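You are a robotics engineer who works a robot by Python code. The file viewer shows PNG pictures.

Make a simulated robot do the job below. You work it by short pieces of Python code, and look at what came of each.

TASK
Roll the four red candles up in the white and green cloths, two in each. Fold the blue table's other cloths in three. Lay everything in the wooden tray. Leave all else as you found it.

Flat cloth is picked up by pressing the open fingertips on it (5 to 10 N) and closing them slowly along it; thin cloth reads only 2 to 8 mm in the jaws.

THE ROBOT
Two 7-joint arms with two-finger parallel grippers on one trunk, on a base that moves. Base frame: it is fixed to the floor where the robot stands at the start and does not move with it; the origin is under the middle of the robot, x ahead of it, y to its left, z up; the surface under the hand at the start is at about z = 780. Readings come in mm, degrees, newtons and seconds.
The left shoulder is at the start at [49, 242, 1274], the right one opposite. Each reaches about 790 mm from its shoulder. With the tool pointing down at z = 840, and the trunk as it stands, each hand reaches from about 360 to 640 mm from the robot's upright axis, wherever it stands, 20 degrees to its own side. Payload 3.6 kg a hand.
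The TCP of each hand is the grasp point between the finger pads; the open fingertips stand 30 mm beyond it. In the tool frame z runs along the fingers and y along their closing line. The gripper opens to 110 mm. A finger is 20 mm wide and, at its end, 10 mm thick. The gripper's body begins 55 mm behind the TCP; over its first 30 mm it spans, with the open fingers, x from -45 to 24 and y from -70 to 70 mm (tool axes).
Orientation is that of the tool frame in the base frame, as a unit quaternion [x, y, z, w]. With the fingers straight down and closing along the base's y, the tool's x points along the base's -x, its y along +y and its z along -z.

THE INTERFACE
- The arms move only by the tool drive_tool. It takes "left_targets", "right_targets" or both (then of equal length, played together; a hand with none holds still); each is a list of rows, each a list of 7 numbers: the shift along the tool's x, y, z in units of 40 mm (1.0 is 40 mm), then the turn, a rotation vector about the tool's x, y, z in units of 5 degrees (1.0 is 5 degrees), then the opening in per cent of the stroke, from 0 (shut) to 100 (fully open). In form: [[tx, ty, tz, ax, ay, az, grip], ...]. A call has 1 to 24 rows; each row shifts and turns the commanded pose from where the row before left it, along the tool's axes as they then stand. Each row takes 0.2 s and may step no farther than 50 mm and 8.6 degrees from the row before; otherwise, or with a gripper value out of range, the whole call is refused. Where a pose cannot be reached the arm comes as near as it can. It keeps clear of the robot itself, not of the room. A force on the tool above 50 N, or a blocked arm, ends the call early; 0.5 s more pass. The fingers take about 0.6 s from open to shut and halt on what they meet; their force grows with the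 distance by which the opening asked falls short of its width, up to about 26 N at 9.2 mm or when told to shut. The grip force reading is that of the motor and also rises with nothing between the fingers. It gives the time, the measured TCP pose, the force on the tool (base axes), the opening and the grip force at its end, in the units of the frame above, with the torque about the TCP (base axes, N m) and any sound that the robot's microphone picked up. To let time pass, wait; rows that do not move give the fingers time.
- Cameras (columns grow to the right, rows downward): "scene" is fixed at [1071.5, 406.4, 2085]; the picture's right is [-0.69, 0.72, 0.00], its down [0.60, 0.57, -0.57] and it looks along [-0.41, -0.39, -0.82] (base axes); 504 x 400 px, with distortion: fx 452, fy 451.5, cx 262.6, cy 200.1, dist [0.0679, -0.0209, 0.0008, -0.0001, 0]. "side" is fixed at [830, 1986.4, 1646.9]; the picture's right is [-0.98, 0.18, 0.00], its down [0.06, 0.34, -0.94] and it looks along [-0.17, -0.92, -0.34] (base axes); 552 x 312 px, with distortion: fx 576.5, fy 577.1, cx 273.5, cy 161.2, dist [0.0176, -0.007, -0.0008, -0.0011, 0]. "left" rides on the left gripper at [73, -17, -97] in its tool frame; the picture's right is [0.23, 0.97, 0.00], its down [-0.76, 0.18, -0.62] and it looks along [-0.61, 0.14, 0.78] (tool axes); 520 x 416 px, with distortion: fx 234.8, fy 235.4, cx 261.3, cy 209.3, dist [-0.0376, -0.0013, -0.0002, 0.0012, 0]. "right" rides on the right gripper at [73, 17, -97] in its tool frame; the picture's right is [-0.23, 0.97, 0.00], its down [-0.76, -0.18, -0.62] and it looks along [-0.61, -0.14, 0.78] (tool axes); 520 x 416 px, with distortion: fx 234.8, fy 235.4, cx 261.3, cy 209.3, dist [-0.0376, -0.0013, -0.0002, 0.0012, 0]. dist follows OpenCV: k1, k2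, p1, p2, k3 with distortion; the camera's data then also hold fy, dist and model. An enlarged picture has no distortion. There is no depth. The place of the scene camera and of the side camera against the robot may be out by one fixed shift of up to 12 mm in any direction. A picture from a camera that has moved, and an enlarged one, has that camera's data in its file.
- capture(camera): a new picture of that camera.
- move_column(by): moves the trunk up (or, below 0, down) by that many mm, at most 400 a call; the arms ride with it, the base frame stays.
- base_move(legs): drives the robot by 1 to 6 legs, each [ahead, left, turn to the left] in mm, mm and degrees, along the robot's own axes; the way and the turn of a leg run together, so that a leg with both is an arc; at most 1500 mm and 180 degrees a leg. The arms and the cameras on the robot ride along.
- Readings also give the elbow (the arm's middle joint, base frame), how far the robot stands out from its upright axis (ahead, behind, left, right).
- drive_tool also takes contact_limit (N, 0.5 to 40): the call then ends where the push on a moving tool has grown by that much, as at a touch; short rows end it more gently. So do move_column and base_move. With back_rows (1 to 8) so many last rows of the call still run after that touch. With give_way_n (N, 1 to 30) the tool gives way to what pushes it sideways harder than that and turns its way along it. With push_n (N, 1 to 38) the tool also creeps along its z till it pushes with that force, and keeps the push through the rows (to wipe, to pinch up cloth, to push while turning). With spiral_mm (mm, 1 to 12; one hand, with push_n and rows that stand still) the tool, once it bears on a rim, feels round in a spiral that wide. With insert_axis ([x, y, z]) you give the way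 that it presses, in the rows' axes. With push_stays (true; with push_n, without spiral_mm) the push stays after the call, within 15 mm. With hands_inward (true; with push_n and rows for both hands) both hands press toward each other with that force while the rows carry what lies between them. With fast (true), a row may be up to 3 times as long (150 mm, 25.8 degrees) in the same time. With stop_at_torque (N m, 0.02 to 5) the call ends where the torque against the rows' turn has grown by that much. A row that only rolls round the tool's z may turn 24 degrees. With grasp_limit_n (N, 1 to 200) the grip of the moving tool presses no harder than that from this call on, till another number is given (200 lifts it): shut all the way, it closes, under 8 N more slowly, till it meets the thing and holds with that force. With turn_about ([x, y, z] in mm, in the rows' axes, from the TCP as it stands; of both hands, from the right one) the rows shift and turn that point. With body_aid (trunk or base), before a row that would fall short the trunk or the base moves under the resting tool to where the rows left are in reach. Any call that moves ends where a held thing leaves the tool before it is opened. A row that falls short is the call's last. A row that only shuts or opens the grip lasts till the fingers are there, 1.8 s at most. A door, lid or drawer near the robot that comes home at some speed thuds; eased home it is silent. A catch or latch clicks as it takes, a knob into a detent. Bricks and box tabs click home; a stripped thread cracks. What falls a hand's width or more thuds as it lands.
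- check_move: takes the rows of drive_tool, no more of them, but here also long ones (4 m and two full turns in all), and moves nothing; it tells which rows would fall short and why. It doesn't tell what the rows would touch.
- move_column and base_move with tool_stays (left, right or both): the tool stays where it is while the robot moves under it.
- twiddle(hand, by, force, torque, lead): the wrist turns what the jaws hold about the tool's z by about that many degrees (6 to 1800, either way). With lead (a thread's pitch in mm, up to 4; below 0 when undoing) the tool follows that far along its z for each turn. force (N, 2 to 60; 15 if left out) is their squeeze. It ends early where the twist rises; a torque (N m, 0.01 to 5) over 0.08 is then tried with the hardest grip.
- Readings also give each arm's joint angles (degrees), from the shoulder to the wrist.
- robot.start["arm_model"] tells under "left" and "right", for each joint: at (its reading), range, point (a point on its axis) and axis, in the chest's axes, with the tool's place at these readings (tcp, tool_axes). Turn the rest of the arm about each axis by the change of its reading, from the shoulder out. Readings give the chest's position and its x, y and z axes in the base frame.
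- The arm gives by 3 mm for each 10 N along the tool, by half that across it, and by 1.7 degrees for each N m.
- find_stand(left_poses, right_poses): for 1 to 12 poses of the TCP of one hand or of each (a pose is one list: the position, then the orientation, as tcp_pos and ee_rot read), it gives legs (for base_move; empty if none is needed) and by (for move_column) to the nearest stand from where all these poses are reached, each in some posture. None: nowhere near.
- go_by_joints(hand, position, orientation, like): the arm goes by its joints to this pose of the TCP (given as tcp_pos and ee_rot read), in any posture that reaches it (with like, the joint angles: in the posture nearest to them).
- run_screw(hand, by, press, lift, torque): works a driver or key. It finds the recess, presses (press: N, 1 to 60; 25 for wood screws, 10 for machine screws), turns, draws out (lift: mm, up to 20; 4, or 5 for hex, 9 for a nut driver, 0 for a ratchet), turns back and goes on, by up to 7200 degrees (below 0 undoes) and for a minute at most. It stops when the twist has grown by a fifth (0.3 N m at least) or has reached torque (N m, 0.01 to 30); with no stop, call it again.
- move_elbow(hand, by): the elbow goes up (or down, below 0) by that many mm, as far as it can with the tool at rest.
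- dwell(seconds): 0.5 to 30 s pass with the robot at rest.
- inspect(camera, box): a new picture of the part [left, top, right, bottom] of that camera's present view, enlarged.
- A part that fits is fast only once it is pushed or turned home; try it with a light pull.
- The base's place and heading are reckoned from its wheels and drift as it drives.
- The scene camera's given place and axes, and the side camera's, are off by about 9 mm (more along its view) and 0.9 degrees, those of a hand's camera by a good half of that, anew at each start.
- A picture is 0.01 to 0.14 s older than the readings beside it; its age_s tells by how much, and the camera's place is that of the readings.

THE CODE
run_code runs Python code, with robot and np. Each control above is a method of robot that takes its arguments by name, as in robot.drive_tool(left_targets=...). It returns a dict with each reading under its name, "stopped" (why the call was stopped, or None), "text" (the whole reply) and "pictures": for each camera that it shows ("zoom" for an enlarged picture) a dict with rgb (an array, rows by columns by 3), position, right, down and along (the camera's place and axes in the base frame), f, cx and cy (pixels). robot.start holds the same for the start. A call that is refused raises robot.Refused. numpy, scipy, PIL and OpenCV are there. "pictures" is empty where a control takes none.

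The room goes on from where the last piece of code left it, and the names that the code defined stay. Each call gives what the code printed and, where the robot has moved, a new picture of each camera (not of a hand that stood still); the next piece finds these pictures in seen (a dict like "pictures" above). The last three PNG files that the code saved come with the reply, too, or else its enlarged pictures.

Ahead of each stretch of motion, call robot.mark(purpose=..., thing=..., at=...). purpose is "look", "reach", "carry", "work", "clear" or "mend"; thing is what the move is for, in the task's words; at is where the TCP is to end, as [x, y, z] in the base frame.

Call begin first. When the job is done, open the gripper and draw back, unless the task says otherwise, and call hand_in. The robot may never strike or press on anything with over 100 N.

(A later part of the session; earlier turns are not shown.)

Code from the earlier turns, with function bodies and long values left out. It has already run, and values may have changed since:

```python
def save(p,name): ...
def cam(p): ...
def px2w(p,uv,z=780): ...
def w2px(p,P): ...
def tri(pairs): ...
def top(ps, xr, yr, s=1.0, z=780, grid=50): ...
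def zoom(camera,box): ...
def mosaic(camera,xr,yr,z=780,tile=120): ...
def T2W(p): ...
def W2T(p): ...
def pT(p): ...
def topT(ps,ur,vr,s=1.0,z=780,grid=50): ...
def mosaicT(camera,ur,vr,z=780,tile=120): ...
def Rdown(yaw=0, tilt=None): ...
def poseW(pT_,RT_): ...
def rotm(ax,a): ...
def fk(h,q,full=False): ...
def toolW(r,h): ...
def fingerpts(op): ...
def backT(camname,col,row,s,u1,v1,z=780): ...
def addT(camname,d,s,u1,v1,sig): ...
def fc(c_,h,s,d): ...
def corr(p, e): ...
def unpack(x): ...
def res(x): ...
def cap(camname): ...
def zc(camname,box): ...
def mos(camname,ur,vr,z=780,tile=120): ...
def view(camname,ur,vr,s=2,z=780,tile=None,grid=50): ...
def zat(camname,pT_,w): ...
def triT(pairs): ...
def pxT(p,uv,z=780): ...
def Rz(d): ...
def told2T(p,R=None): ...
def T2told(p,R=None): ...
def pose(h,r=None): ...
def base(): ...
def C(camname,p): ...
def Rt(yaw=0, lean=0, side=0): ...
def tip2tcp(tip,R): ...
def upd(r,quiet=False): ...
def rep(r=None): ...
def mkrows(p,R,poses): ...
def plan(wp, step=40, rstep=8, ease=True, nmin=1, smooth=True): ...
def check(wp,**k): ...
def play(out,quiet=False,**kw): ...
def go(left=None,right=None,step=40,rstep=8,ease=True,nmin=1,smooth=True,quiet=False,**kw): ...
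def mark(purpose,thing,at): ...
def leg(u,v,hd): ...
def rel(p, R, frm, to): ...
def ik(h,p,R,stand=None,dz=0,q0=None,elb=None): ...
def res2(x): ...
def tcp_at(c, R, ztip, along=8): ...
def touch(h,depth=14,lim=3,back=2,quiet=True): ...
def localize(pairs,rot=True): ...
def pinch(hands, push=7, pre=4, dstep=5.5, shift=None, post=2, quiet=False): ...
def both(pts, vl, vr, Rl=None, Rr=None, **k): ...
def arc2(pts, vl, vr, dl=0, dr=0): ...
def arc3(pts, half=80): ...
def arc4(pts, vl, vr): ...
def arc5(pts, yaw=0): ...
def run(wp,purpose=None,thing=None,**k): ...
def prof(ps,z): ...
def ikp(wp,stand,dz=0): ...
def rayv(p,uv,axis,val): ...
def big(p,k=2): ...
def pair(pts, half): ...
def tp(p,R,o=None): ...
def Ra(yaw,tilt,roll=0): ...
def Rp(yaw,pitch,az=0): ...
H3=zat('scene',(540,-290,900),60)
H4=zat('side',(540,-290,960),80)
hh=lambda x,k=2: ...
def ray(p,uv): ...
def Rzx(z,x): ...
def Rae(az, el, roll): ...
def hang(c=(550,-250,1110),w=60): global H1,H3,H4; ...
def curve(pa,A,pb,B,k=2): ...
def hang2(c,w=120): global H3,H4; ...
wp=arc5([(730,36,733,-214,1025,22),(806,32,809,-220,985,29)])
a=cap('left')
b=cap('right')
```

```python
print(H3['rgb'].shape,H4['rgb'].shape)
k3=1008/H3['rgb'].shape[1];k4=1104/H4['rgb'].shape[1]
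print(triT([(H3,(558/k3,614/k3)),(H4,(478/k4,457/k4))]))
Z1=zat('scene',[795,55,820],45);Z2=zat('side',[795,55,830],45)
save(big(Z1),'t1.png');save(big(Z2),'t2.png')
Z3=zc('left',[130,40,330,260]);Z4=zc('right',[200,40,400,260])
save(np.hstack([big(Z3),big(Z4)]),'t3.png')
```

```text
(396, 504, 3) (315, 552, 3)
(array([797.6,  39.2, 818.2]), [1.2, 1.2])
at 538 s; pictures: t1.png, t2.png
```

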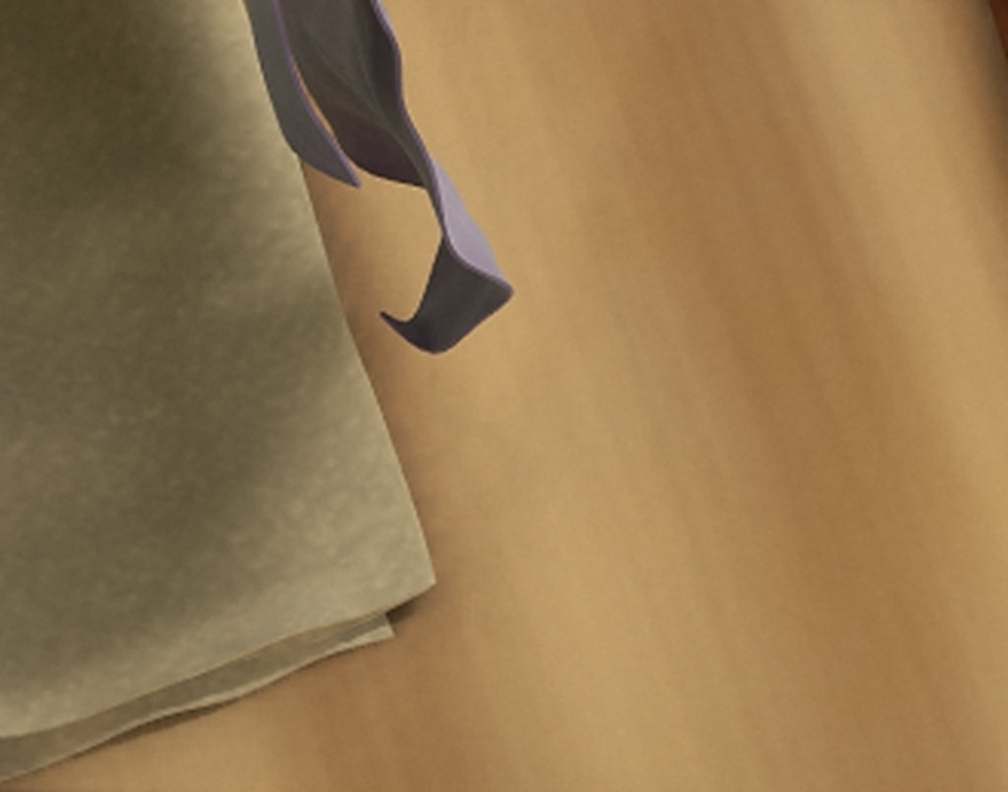

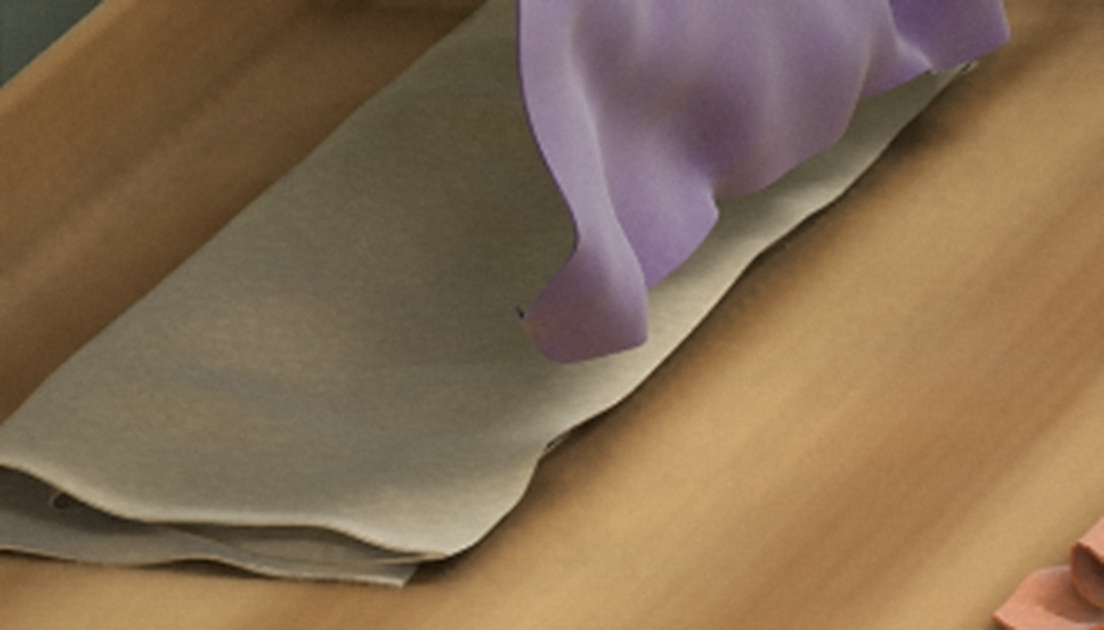

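```python
wp=arc5([(815,32,818,-220,963,29),(801,32,804,-220,949,27),(765,32,768,-220,918,20)])
run(wp,'work','fold the purple cloth in three',step=10)
a=cap('left');b=cap('right')
save(np.hstack([a['rgb'],b['rgb']]),'t1.png')
hang2([780,-80,830],150)
```

```text
t 540.4 stopped: None base [ 72.1 -79.7  -0.3] chest z 1169.7
  l tcp [754.5  31.7 946.4] z [ 0.34 -0.   -0.94] y [0.94 0.01 0.34] F [-0.1  0.2  0.3] op 1.9 ff 25.7 elb [ 455.  211. 1085.] q [  82   14  -65   62   83 -102  -16]
  r tcp [ 757.7 -220.2  946.5] z [ 0.34 -0.   -0.94] y [-0.94  0.   -0.34] F [ 0.1  0.8 -0.4] op 2.0 ff 15.6 elb [ 445. -368. 1057.] q [  75   12  -49   64   76 -112  -19]
   left joints allow a turn about the tool's z of : [150.0, -190.0]
   right joints allow a turn about the tool's z of : [220.0, -150.0]
at 541 s; pictures: scene, right, left, side, t1.png, t2.png, t3.png
```

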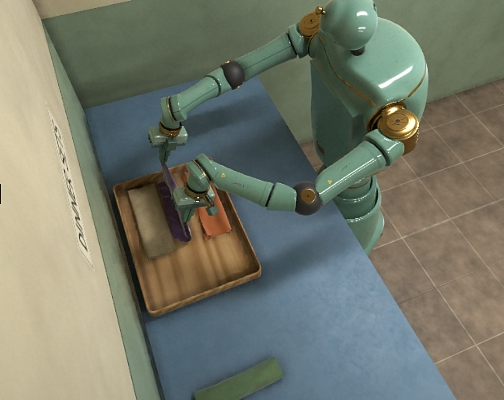

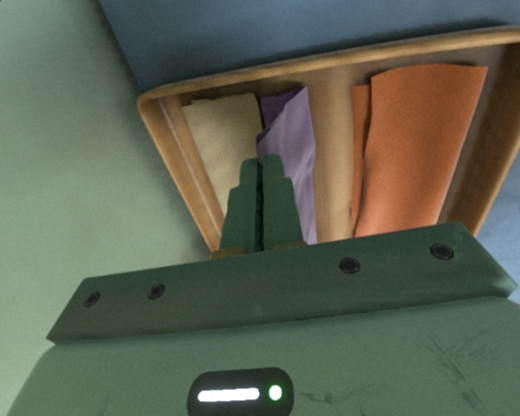

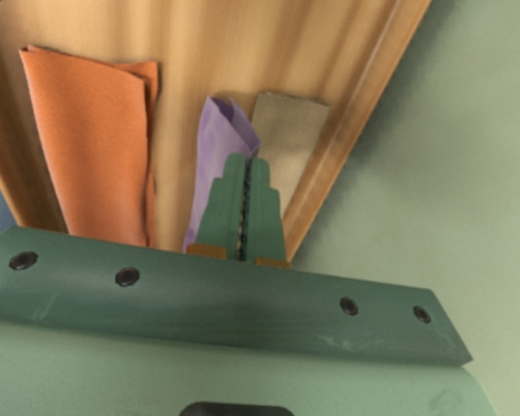

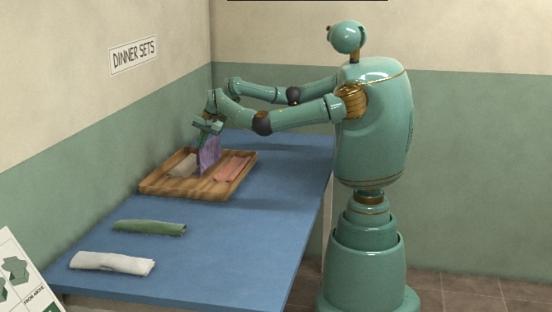

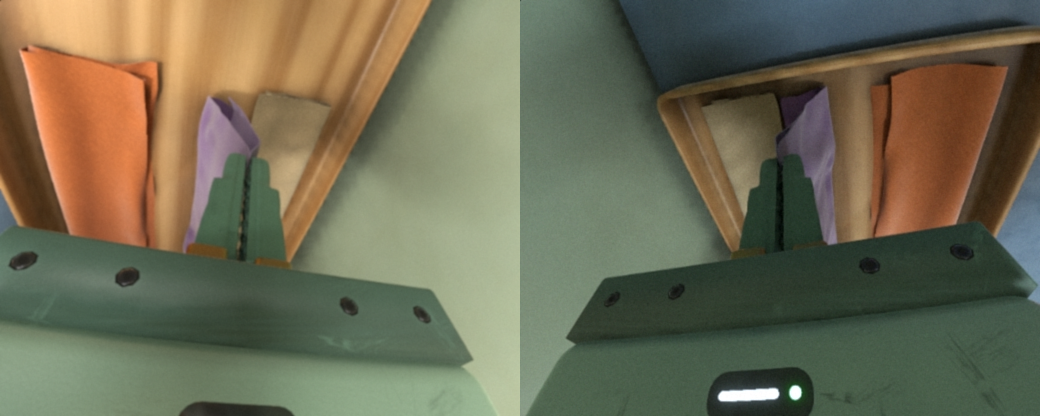

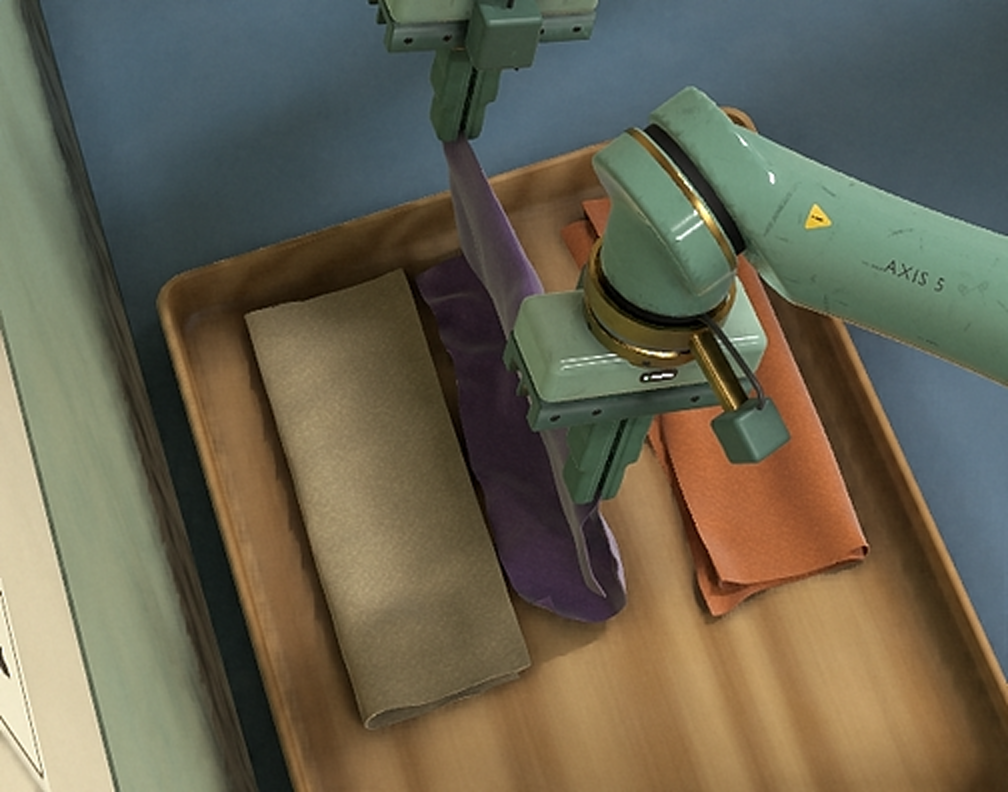

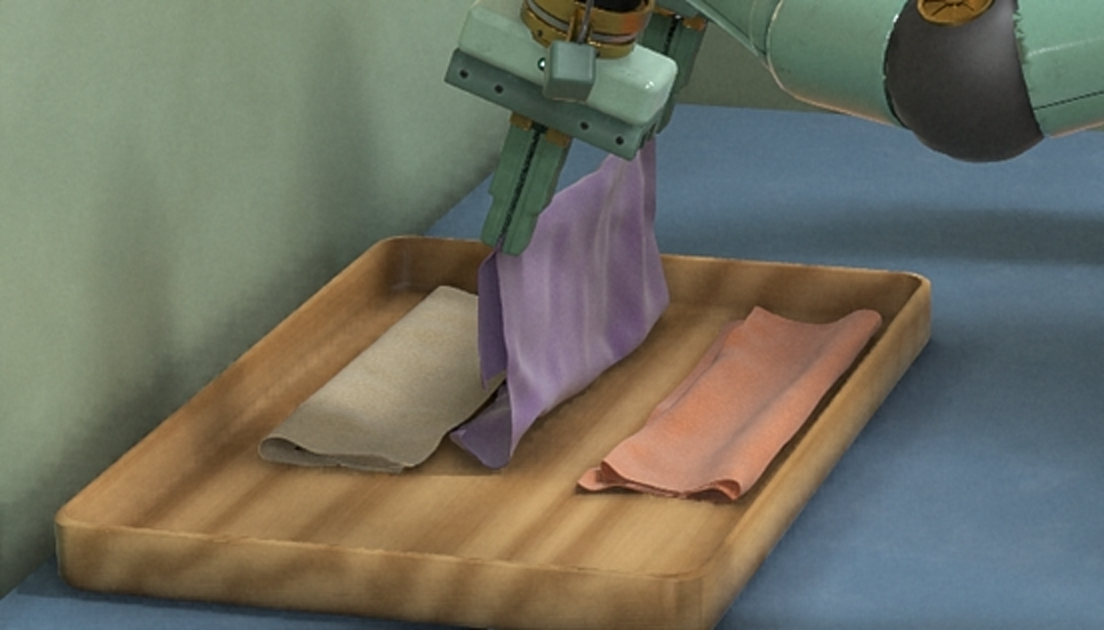

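```python
Z1=zat('scene',[785,40,790],50);Z2=zat('side',[785,40,795],45)
save(big(Z1),'t1.png');save(big(Z2),'t2.png')
save(view('scene',(680,850),(-250,100),3,785,grid=25),'t3.png')
```

```text
at 541 s; pictures: t1.png, t2.png, t3.png
```

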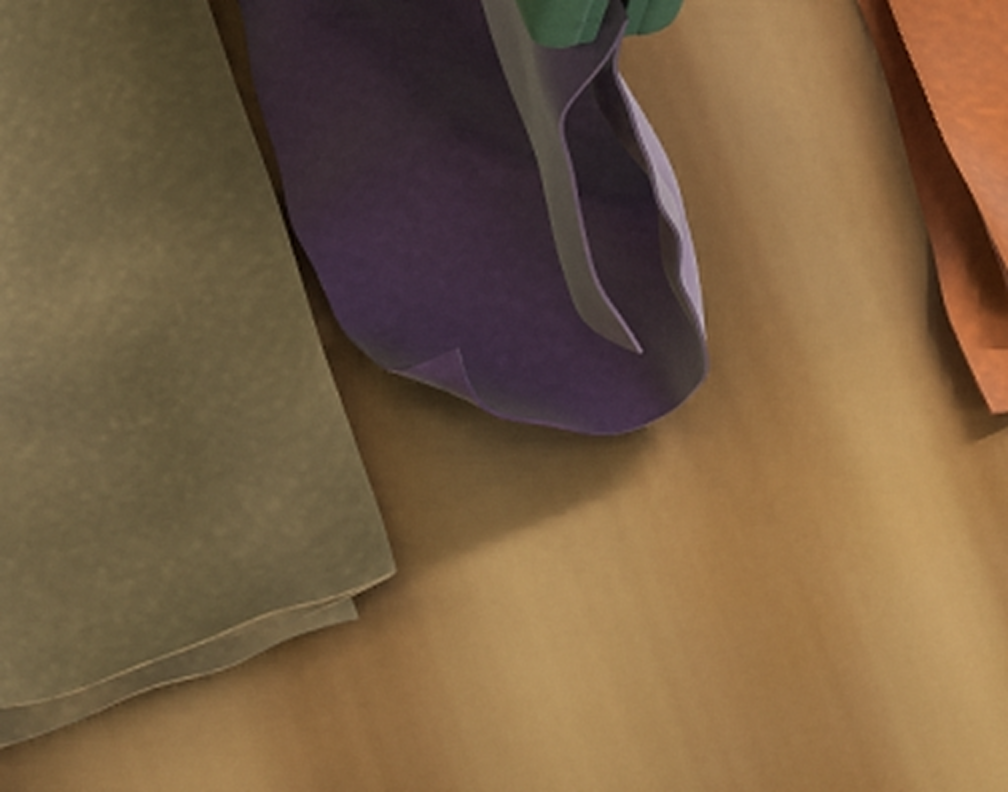

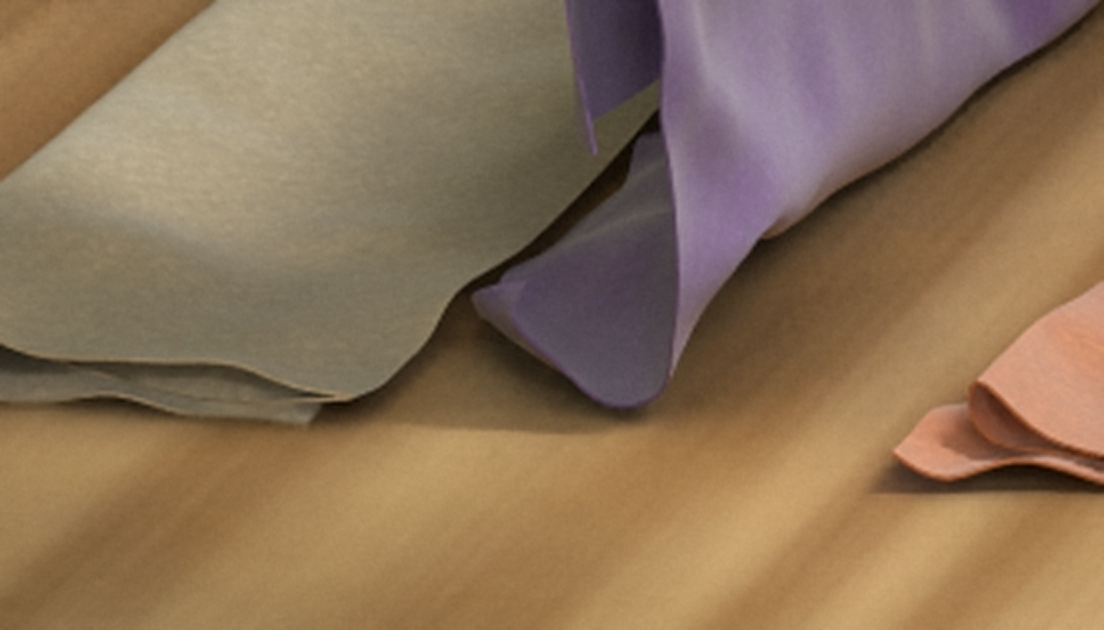

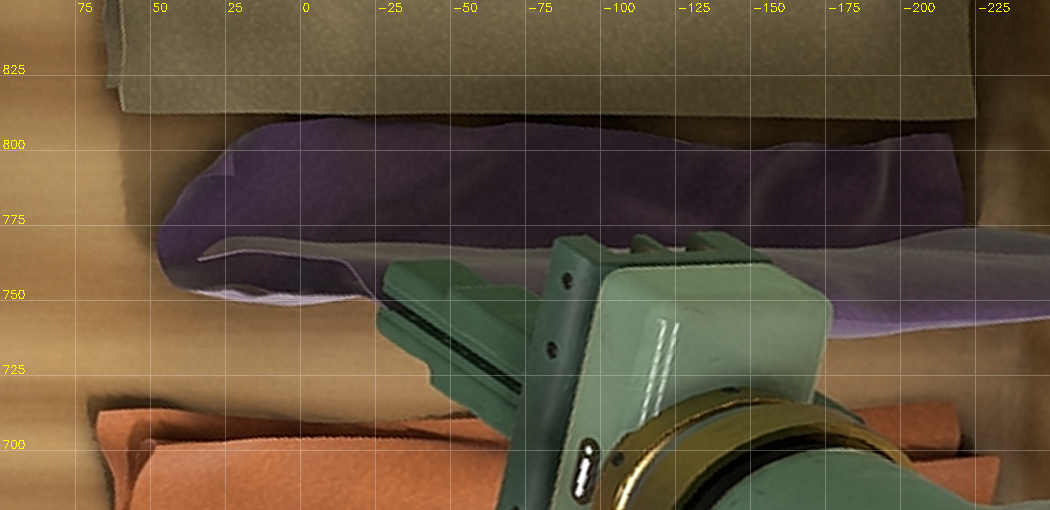

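```python
wp=arc5([(742,32,745,-220,893,14),(723,32,726,-220,868,8)])
run(wp,'work','fold the purple cloth in three',step=10)
a=cap('left');b=cap('right')
Z1=zat('scene',[760,20,800],70);Z2=zat('side',[760,20,810],70)
save(big(Z1),'t1.png');save(big(Z2),'t2.png')
save(np.vstack([topT([a],(650,850),(-40,110),3,785,25),topT([b],(650,850),(-290,-140),3,785,25)]),'t3.png')
```

```text
t 543.2 stopped: None base [ 72.1 -79.7  -0.3] chest z 1169.7
  l tcp [719.3  32.2 897.9] z [ 0.14  0.   -0.99] y [0.99 0.   0.14] F [-0.3  0.3  0.4] op 1.9 ff 26.1 elb [ 450.  204. 1068.] q [  78   13  -65   58   92 -108  -16]
  r tcp [ 721.7 -219.8  898. ] z [ 0.14 -0.   -0.99] y [-0.99  0.   -0.14] F [ 0.2  0.4 -0.1] op 2.0 ff 15.5 elb [ 439. -363. 1041.] q [  72   12  -49   62   85 -120  -15]
   left joints allow a turn about the tool's z of : [150.0, -190.0]
   right joints allow a turn about the tool's z of : [190.0, -150.0]
at 543 s; pictures: scene, right, left, side, t1.png, t2.png, t3.png
```

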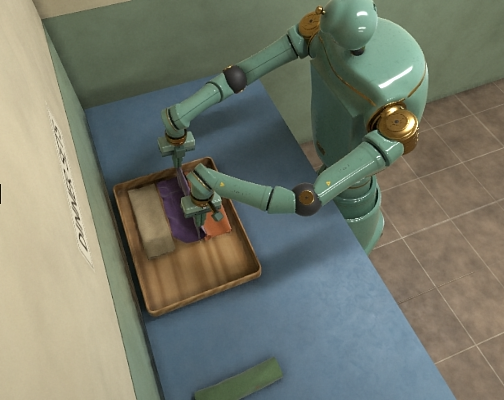

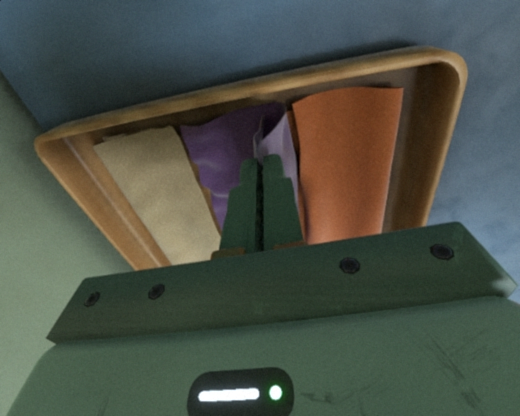

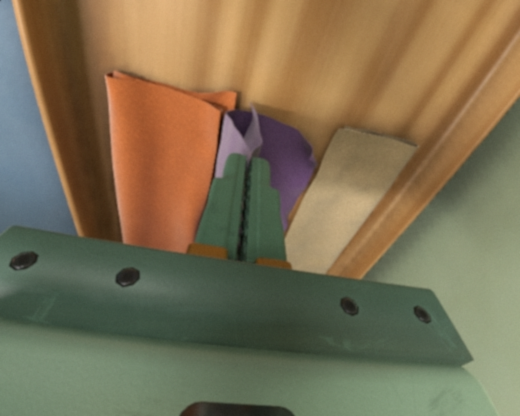

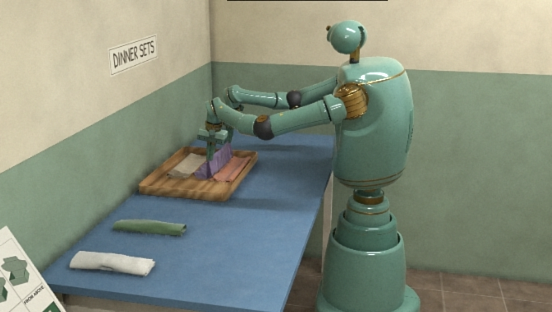

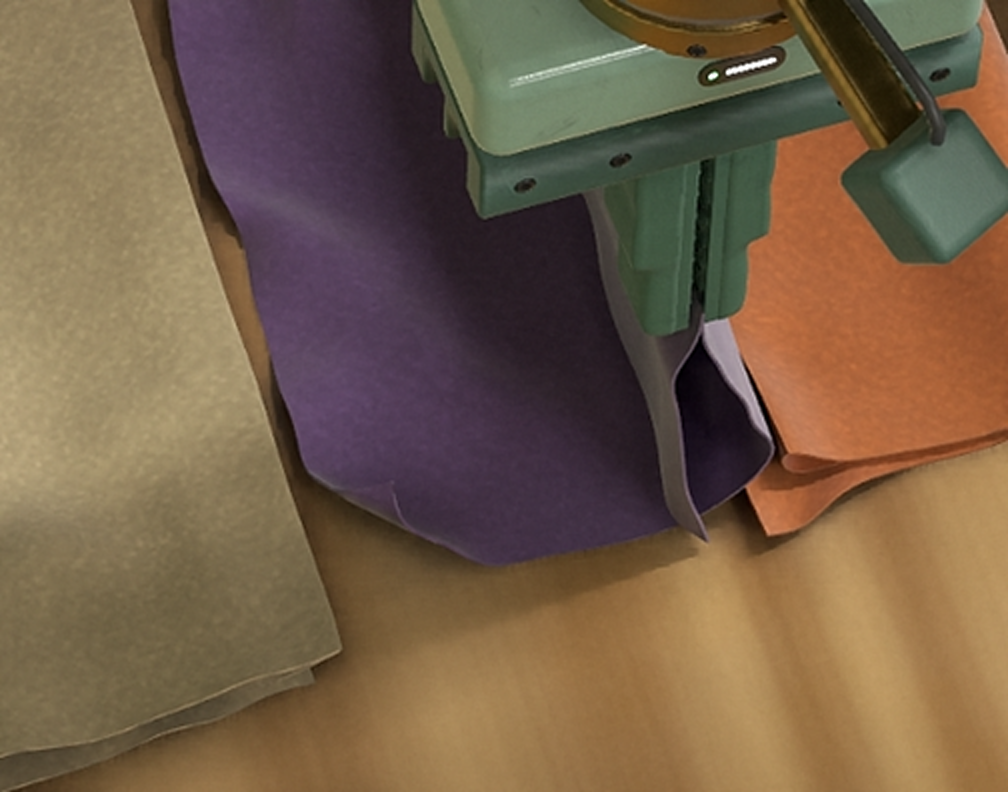

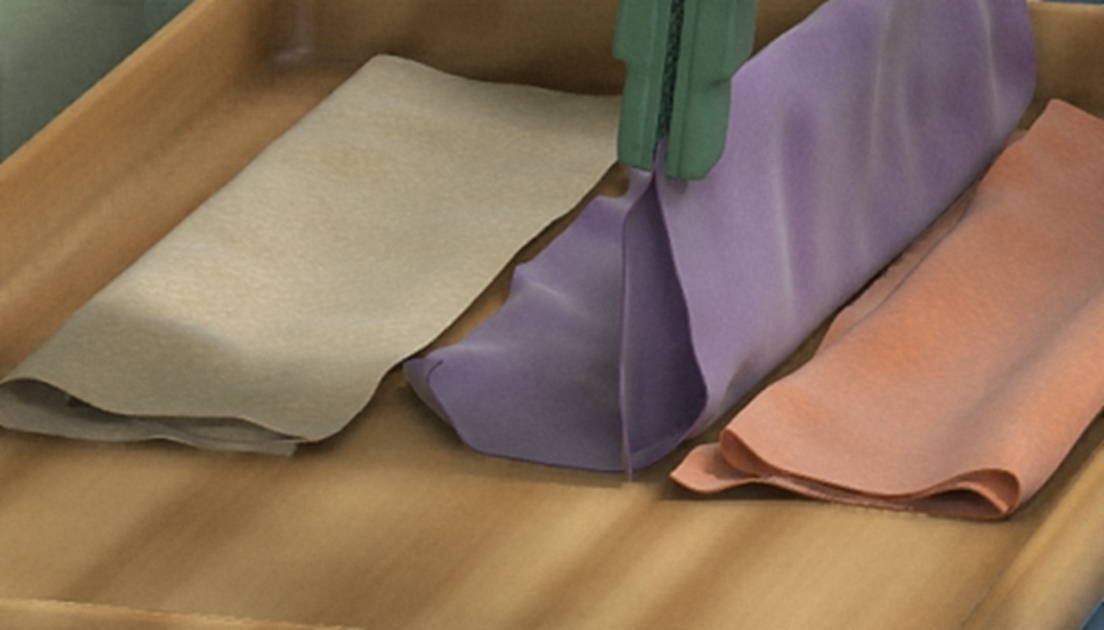

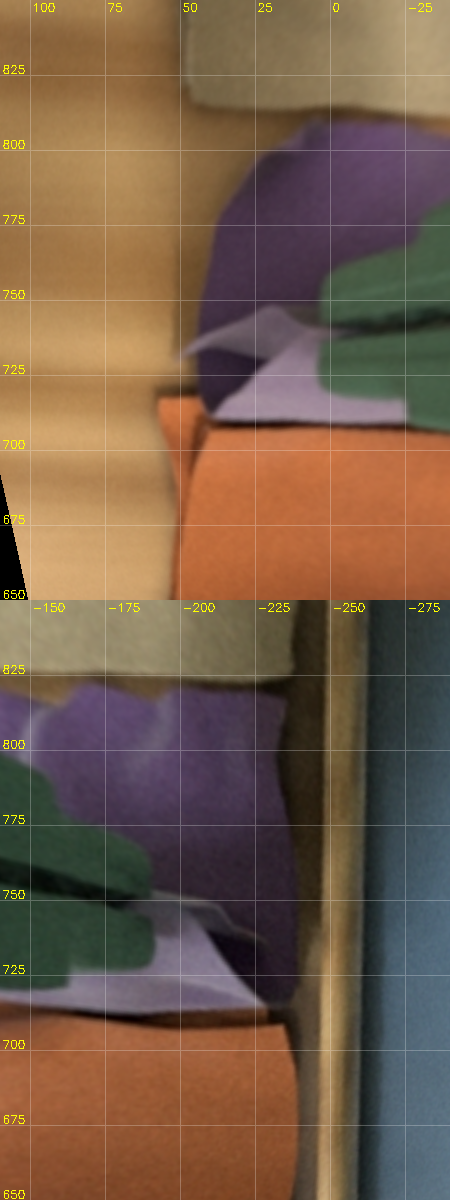

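```python
wp=arc5([(736,32,739,-220,866,11),(768,32,771,-220,833,18),(793,32,796,-220,799,24)])
run(wp,'work','fold the purple cloth in three',step=10)
a=cap('left');b=cap('right')
Z1=zat('scene',[760,20,800],70);Z2=zat('side',[760,20,810],70)
save(big(Z1),'t1.png');save(big(Z2),'t2.png')
save(np.hstack([topT([a],(680,850),(-40,110),3,790,25),topT([b],(680,850),(-290,-140),3,790,25)]),'t3.png')
```

```text
t 545.8 stopped: None base [ 72.1 -79.7  -0.3] chest z 1169.7
  l tcp [781.1  32.4 826.4] z [ 0.41  0.   -0.91] y [ 0.91 -0.01  0.41] F [-0.5  0.1  0.2] op 1.9 ff 26.6 elb [ 444.  167. 1045.] q [ 74   6 -68  41  66 -74 -34]
  r tcp [ 783.7 -220.7  826.1] z [ 0.41 -0.   -0.91] y [-0.91 -0.   -0.41] F [0.  0.7 0. ] op 2.0 ff 15.6 elb [ 435. -342. 1027.] q [ 70   8 -54  46  59 -81 -36]
   left joints allow a turn about the tool's z of : [140.0, -210.0]
   right joints allow a turn about the tool's z of : [240.0, -140.0]
at 546 s; pictures: scene, right, left, side, t1.png, t2.png, t3.png
```

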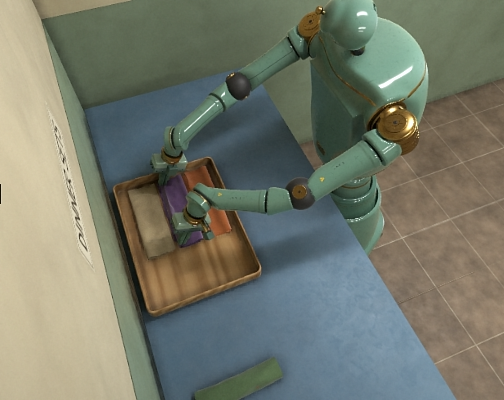

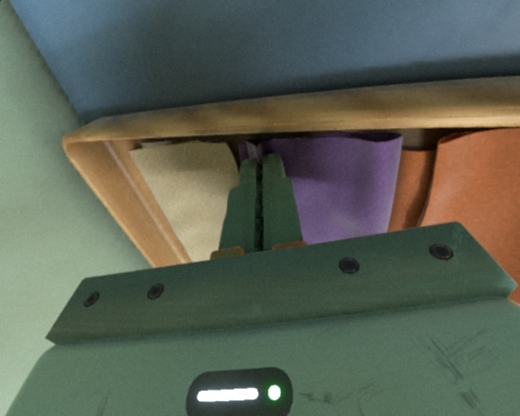

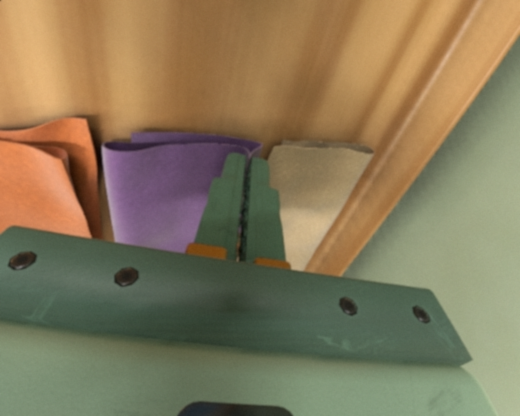

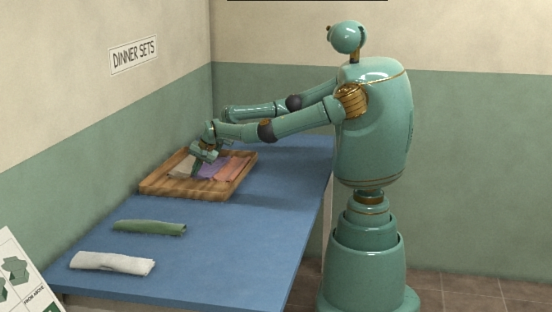

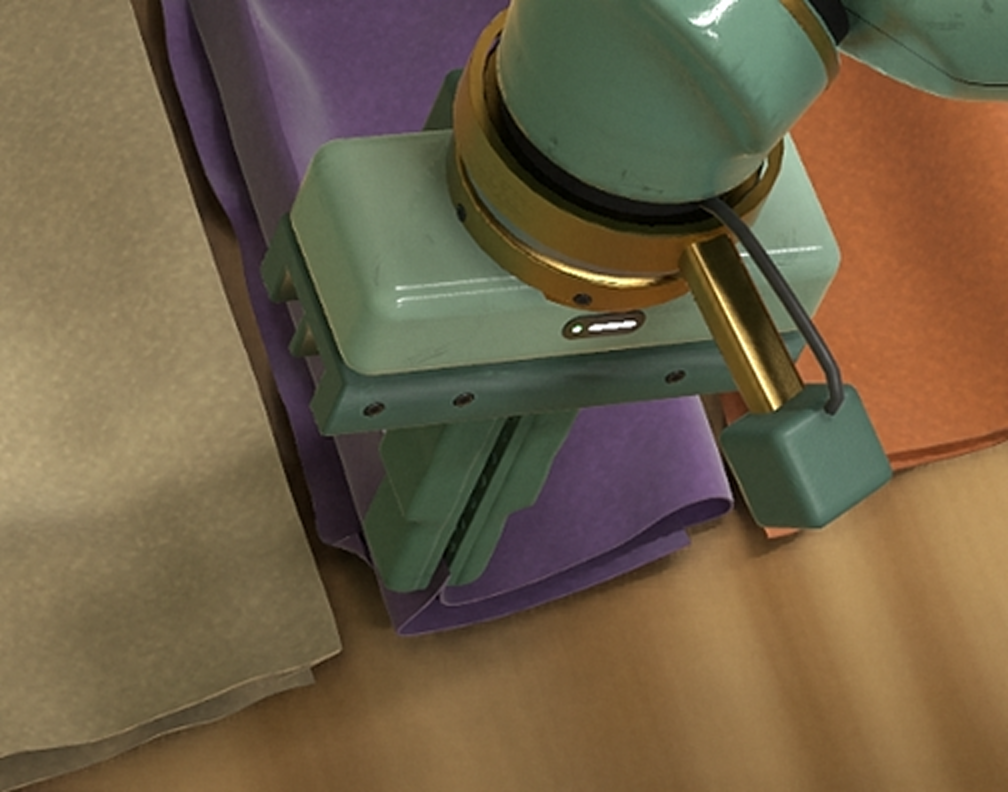

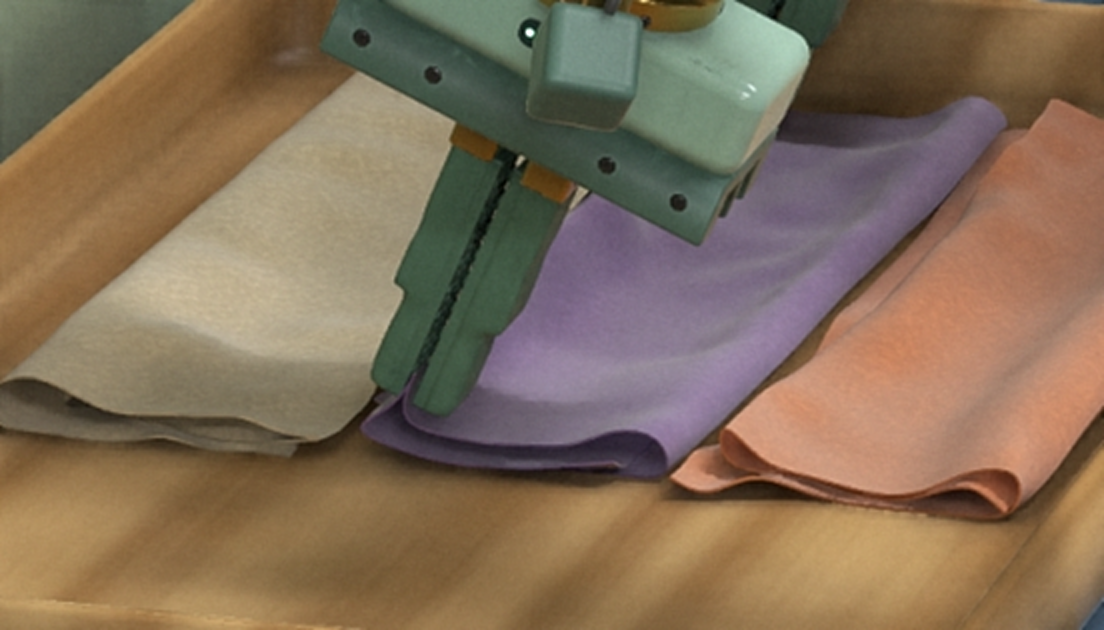

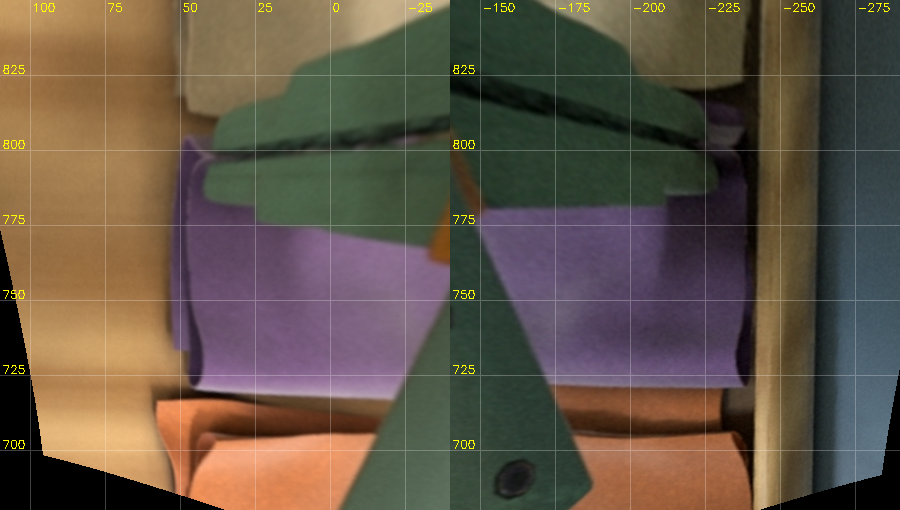

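```python
wp=arc5([(796,32,799,-220,798,25,14),(804,32,807,-220,797,28,18),(813,32,816,-220,798,31,20)])
run(wp,'work','fold the purple cloth in three',step=4)
wp=arc5([(818,32,821,-220,815,31,22),(790,32,793,-215,900,25,30)])
run(wp,'clear','purple cloth',step=25)
a=cap('left');b=cap('right')
Z1=zat('scene',[760,-80,800],150);Z2=zat('side',[760,-20,810],100)
save(big(Z1),'t1.png');save(big(Z2),'t2.png')
save(np.hstack([topT([a],(680,850),(-40,110),3,790,25),topT([b],(680,850),(-290,-140),3,790,25)]),'t3.png')
```

```text
t 547.4 stopped: None base [ 72.1 -79.7  -0.2] chest z 1169.7
  l tcp [796.6  32.2 824. ] z [ 0.51 -0.   -0.86] y [0.86 0.   0.51] F [-0.3  0.4  0.3] op 18.9 ff 0.1 elb [ 442.  169. 1039.] q [ 74   6 -70  41  59 -65 -32]
  r tcp [ 800.4 -219.4  826.2] z [ 0.52  0.   -0.86] y [-0.86  0.   -0.52] F [-1.2  0.7  3.5] op 18.8 ff 0.1 elb [ 432. -343. 1023.] q [ 69   8 -56  46  52 -72 -36]
   left joints allow a turn about the tool's z of : [140.0, -240.0]
   right joints allow a turn about the tool's z of : [250.0, -140.0]
t 549.1 stopped: None base [ 72.1 -79.7  -0.3] chest z 1169.7
  l tcp [777.6  32.2 927.2] z [ 0.42  0.   -0.91] y [0.91 0.   0.42] F [-0.3  0.2  0.2] op 29.9 ff 0.1 elb [ 453.  202. 1077.] q [ 80  12 -66  57  74 -91 -22]
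  r tcp [ 780.6 -215.   925.4] z [ 0.43  0.   -0.9 ] y [-0.9  -0.   -0.43] F [ 0.3  0.7 -0.6] op 29.8 ff 0.0 elb [ 444. -358. 1049.] q [  74   11  -49   60   66 -100  -26]
   left joints allow a turn about the tool's z of : [150.0, -200.0]
   right joints allow a turn about the tool's z of : [230.0, -150.0]
at 549 s; pictures: scene, right, left, side, t1.png, t2.png, t3.png
```

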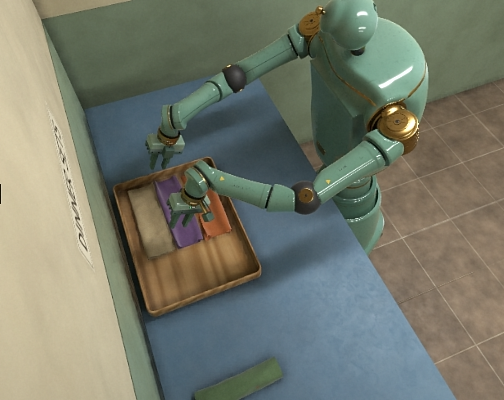

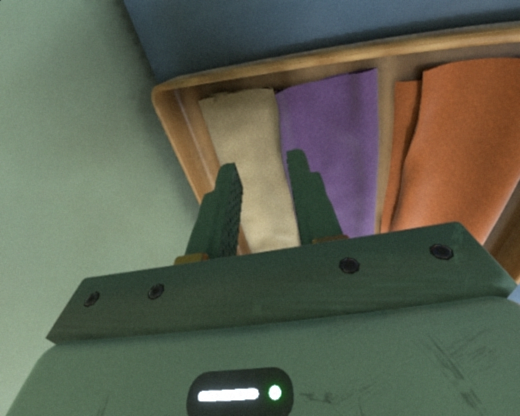

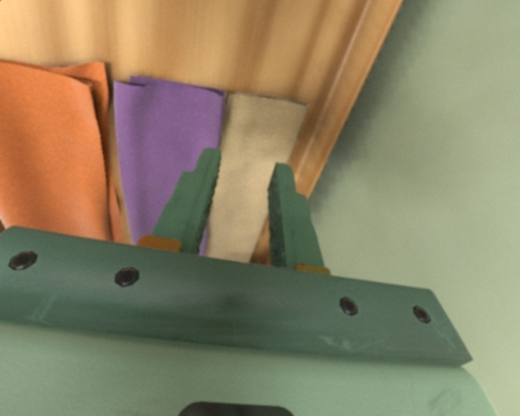

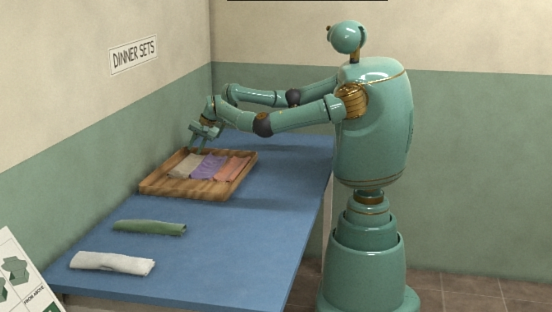

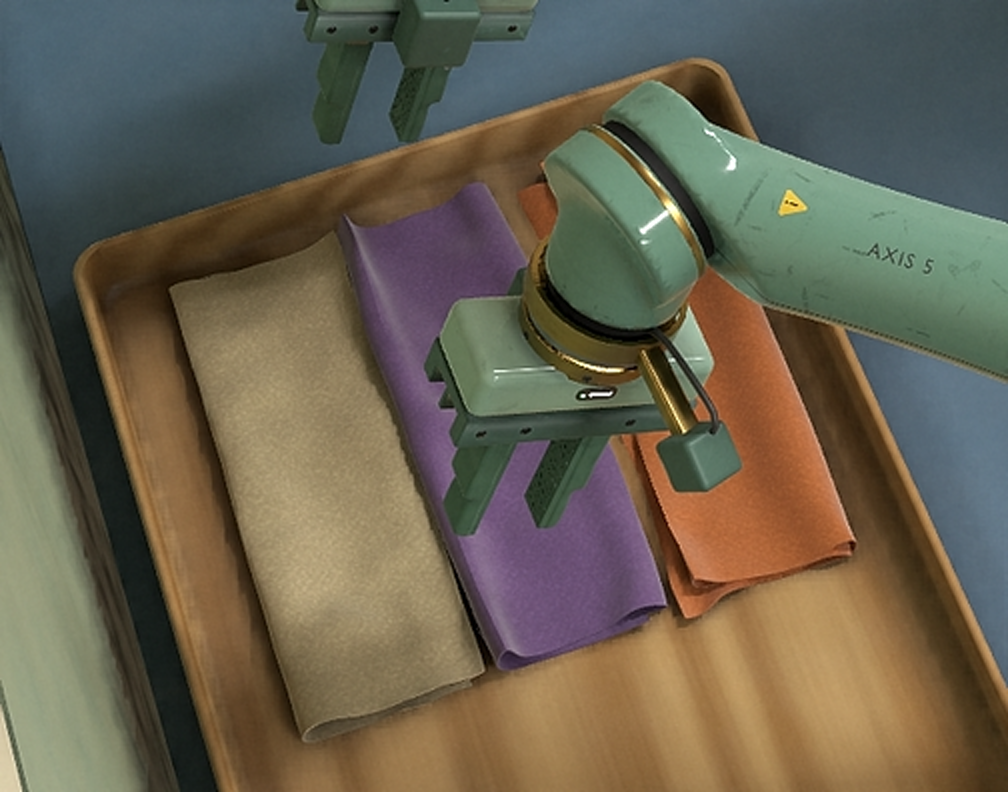

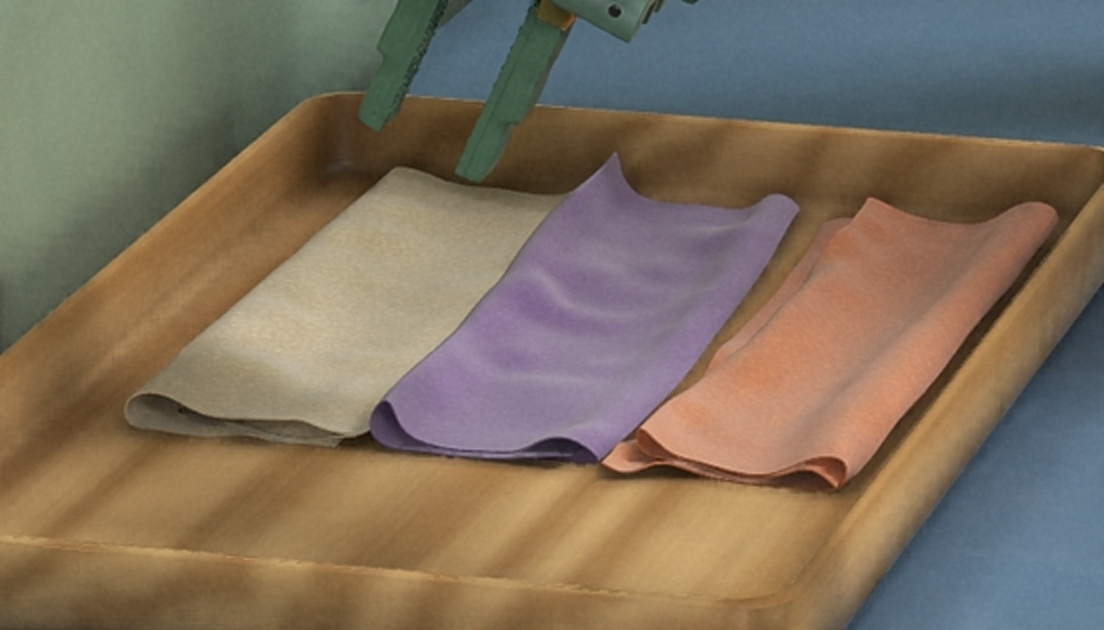

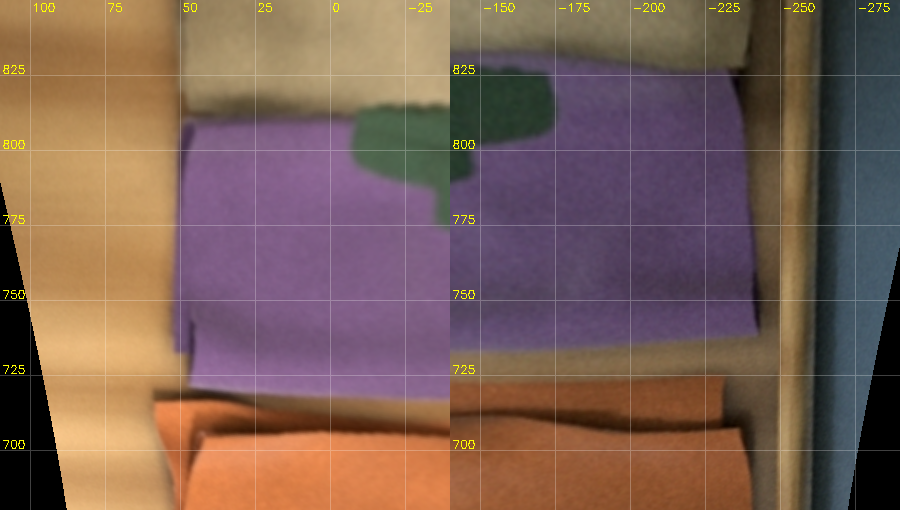

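```python
Z1=zat('scene',[800,-210,800],45);Z2=zat('side',[800,-210,805],45);Z3=zc('right',[220,40,400,184])
save(big(Z1),'t1.png');save(big(Z2),'t2.png');save(big(Z3),'t3.png')
```

```text
at 549 s; pictures: t1.png, t2.png, t3.png
```

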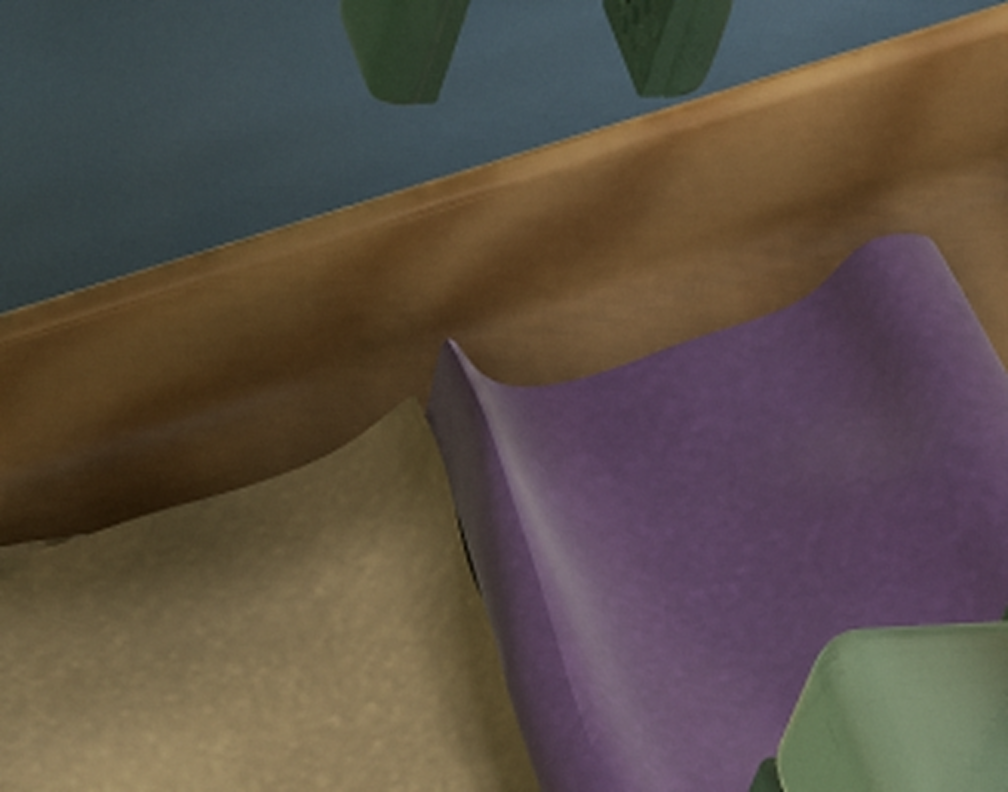

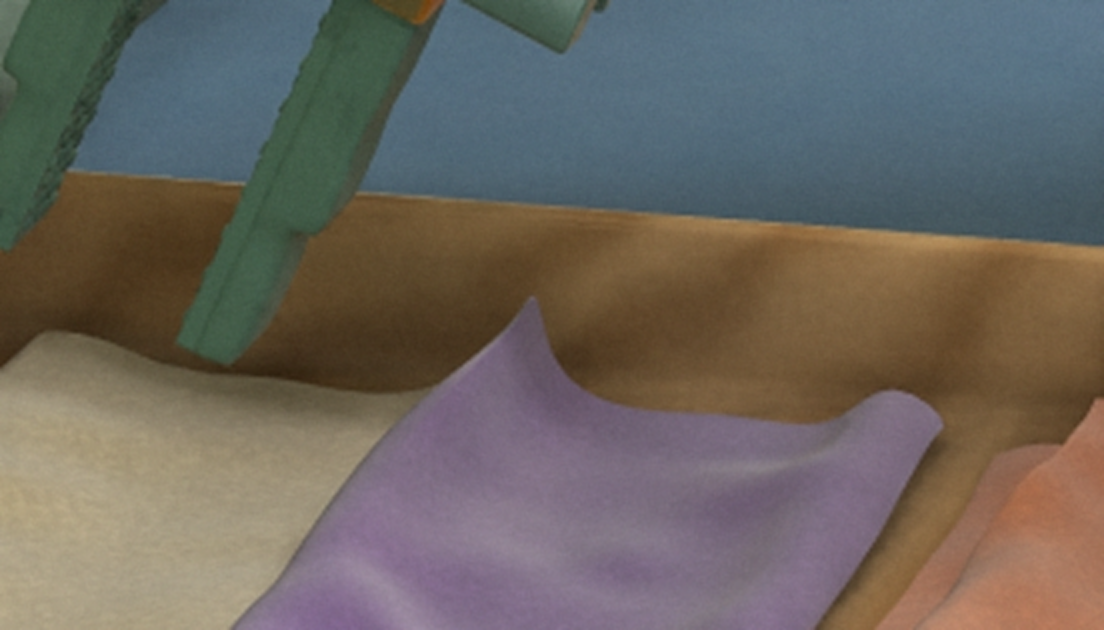

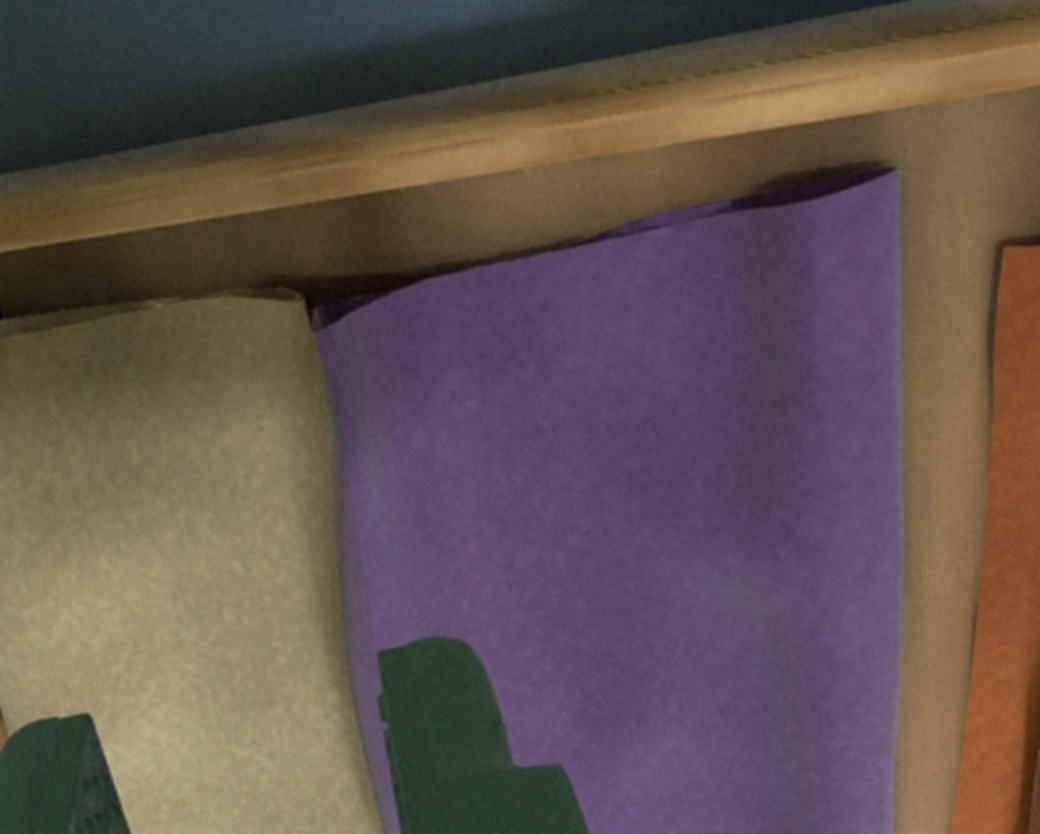

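```python
k1=1008/Z1['rgb'].shape[1];k2=1104/Z2['rgb'].shape[1]
print('peak',triT([(Z1,(450/k1,340/k1)),(Z2,(532/k2,297/k2))]))
print('near finger tip',triT([(Z1,(668/k1,92/k1)),(Z2,(205/k2,355/k2))]))
p,R=pose('right');tip=p+30*R[:,2]
print('told near tip (face toward left)',tip+R[:,1]*20+np.array([0,10,0]), R[:,1])
print('beige corner',pxT(Z1,(412/k1,398/k1),797))
```

```text
peak (array([ 807. , -220. ,  807.9]), [0.4, 0.4])
near finger tip (array([ 807.9, -190.5,  833.4]), [55.1, 55.1])
told near tip (face toward left) [ 775.35 -205.    889.73] [-0.9  -0.   -0.43]
beige corner [[ 814.9 -220.1  797. ]]
at 549 s; pictures: none, as the robot has not moved
```

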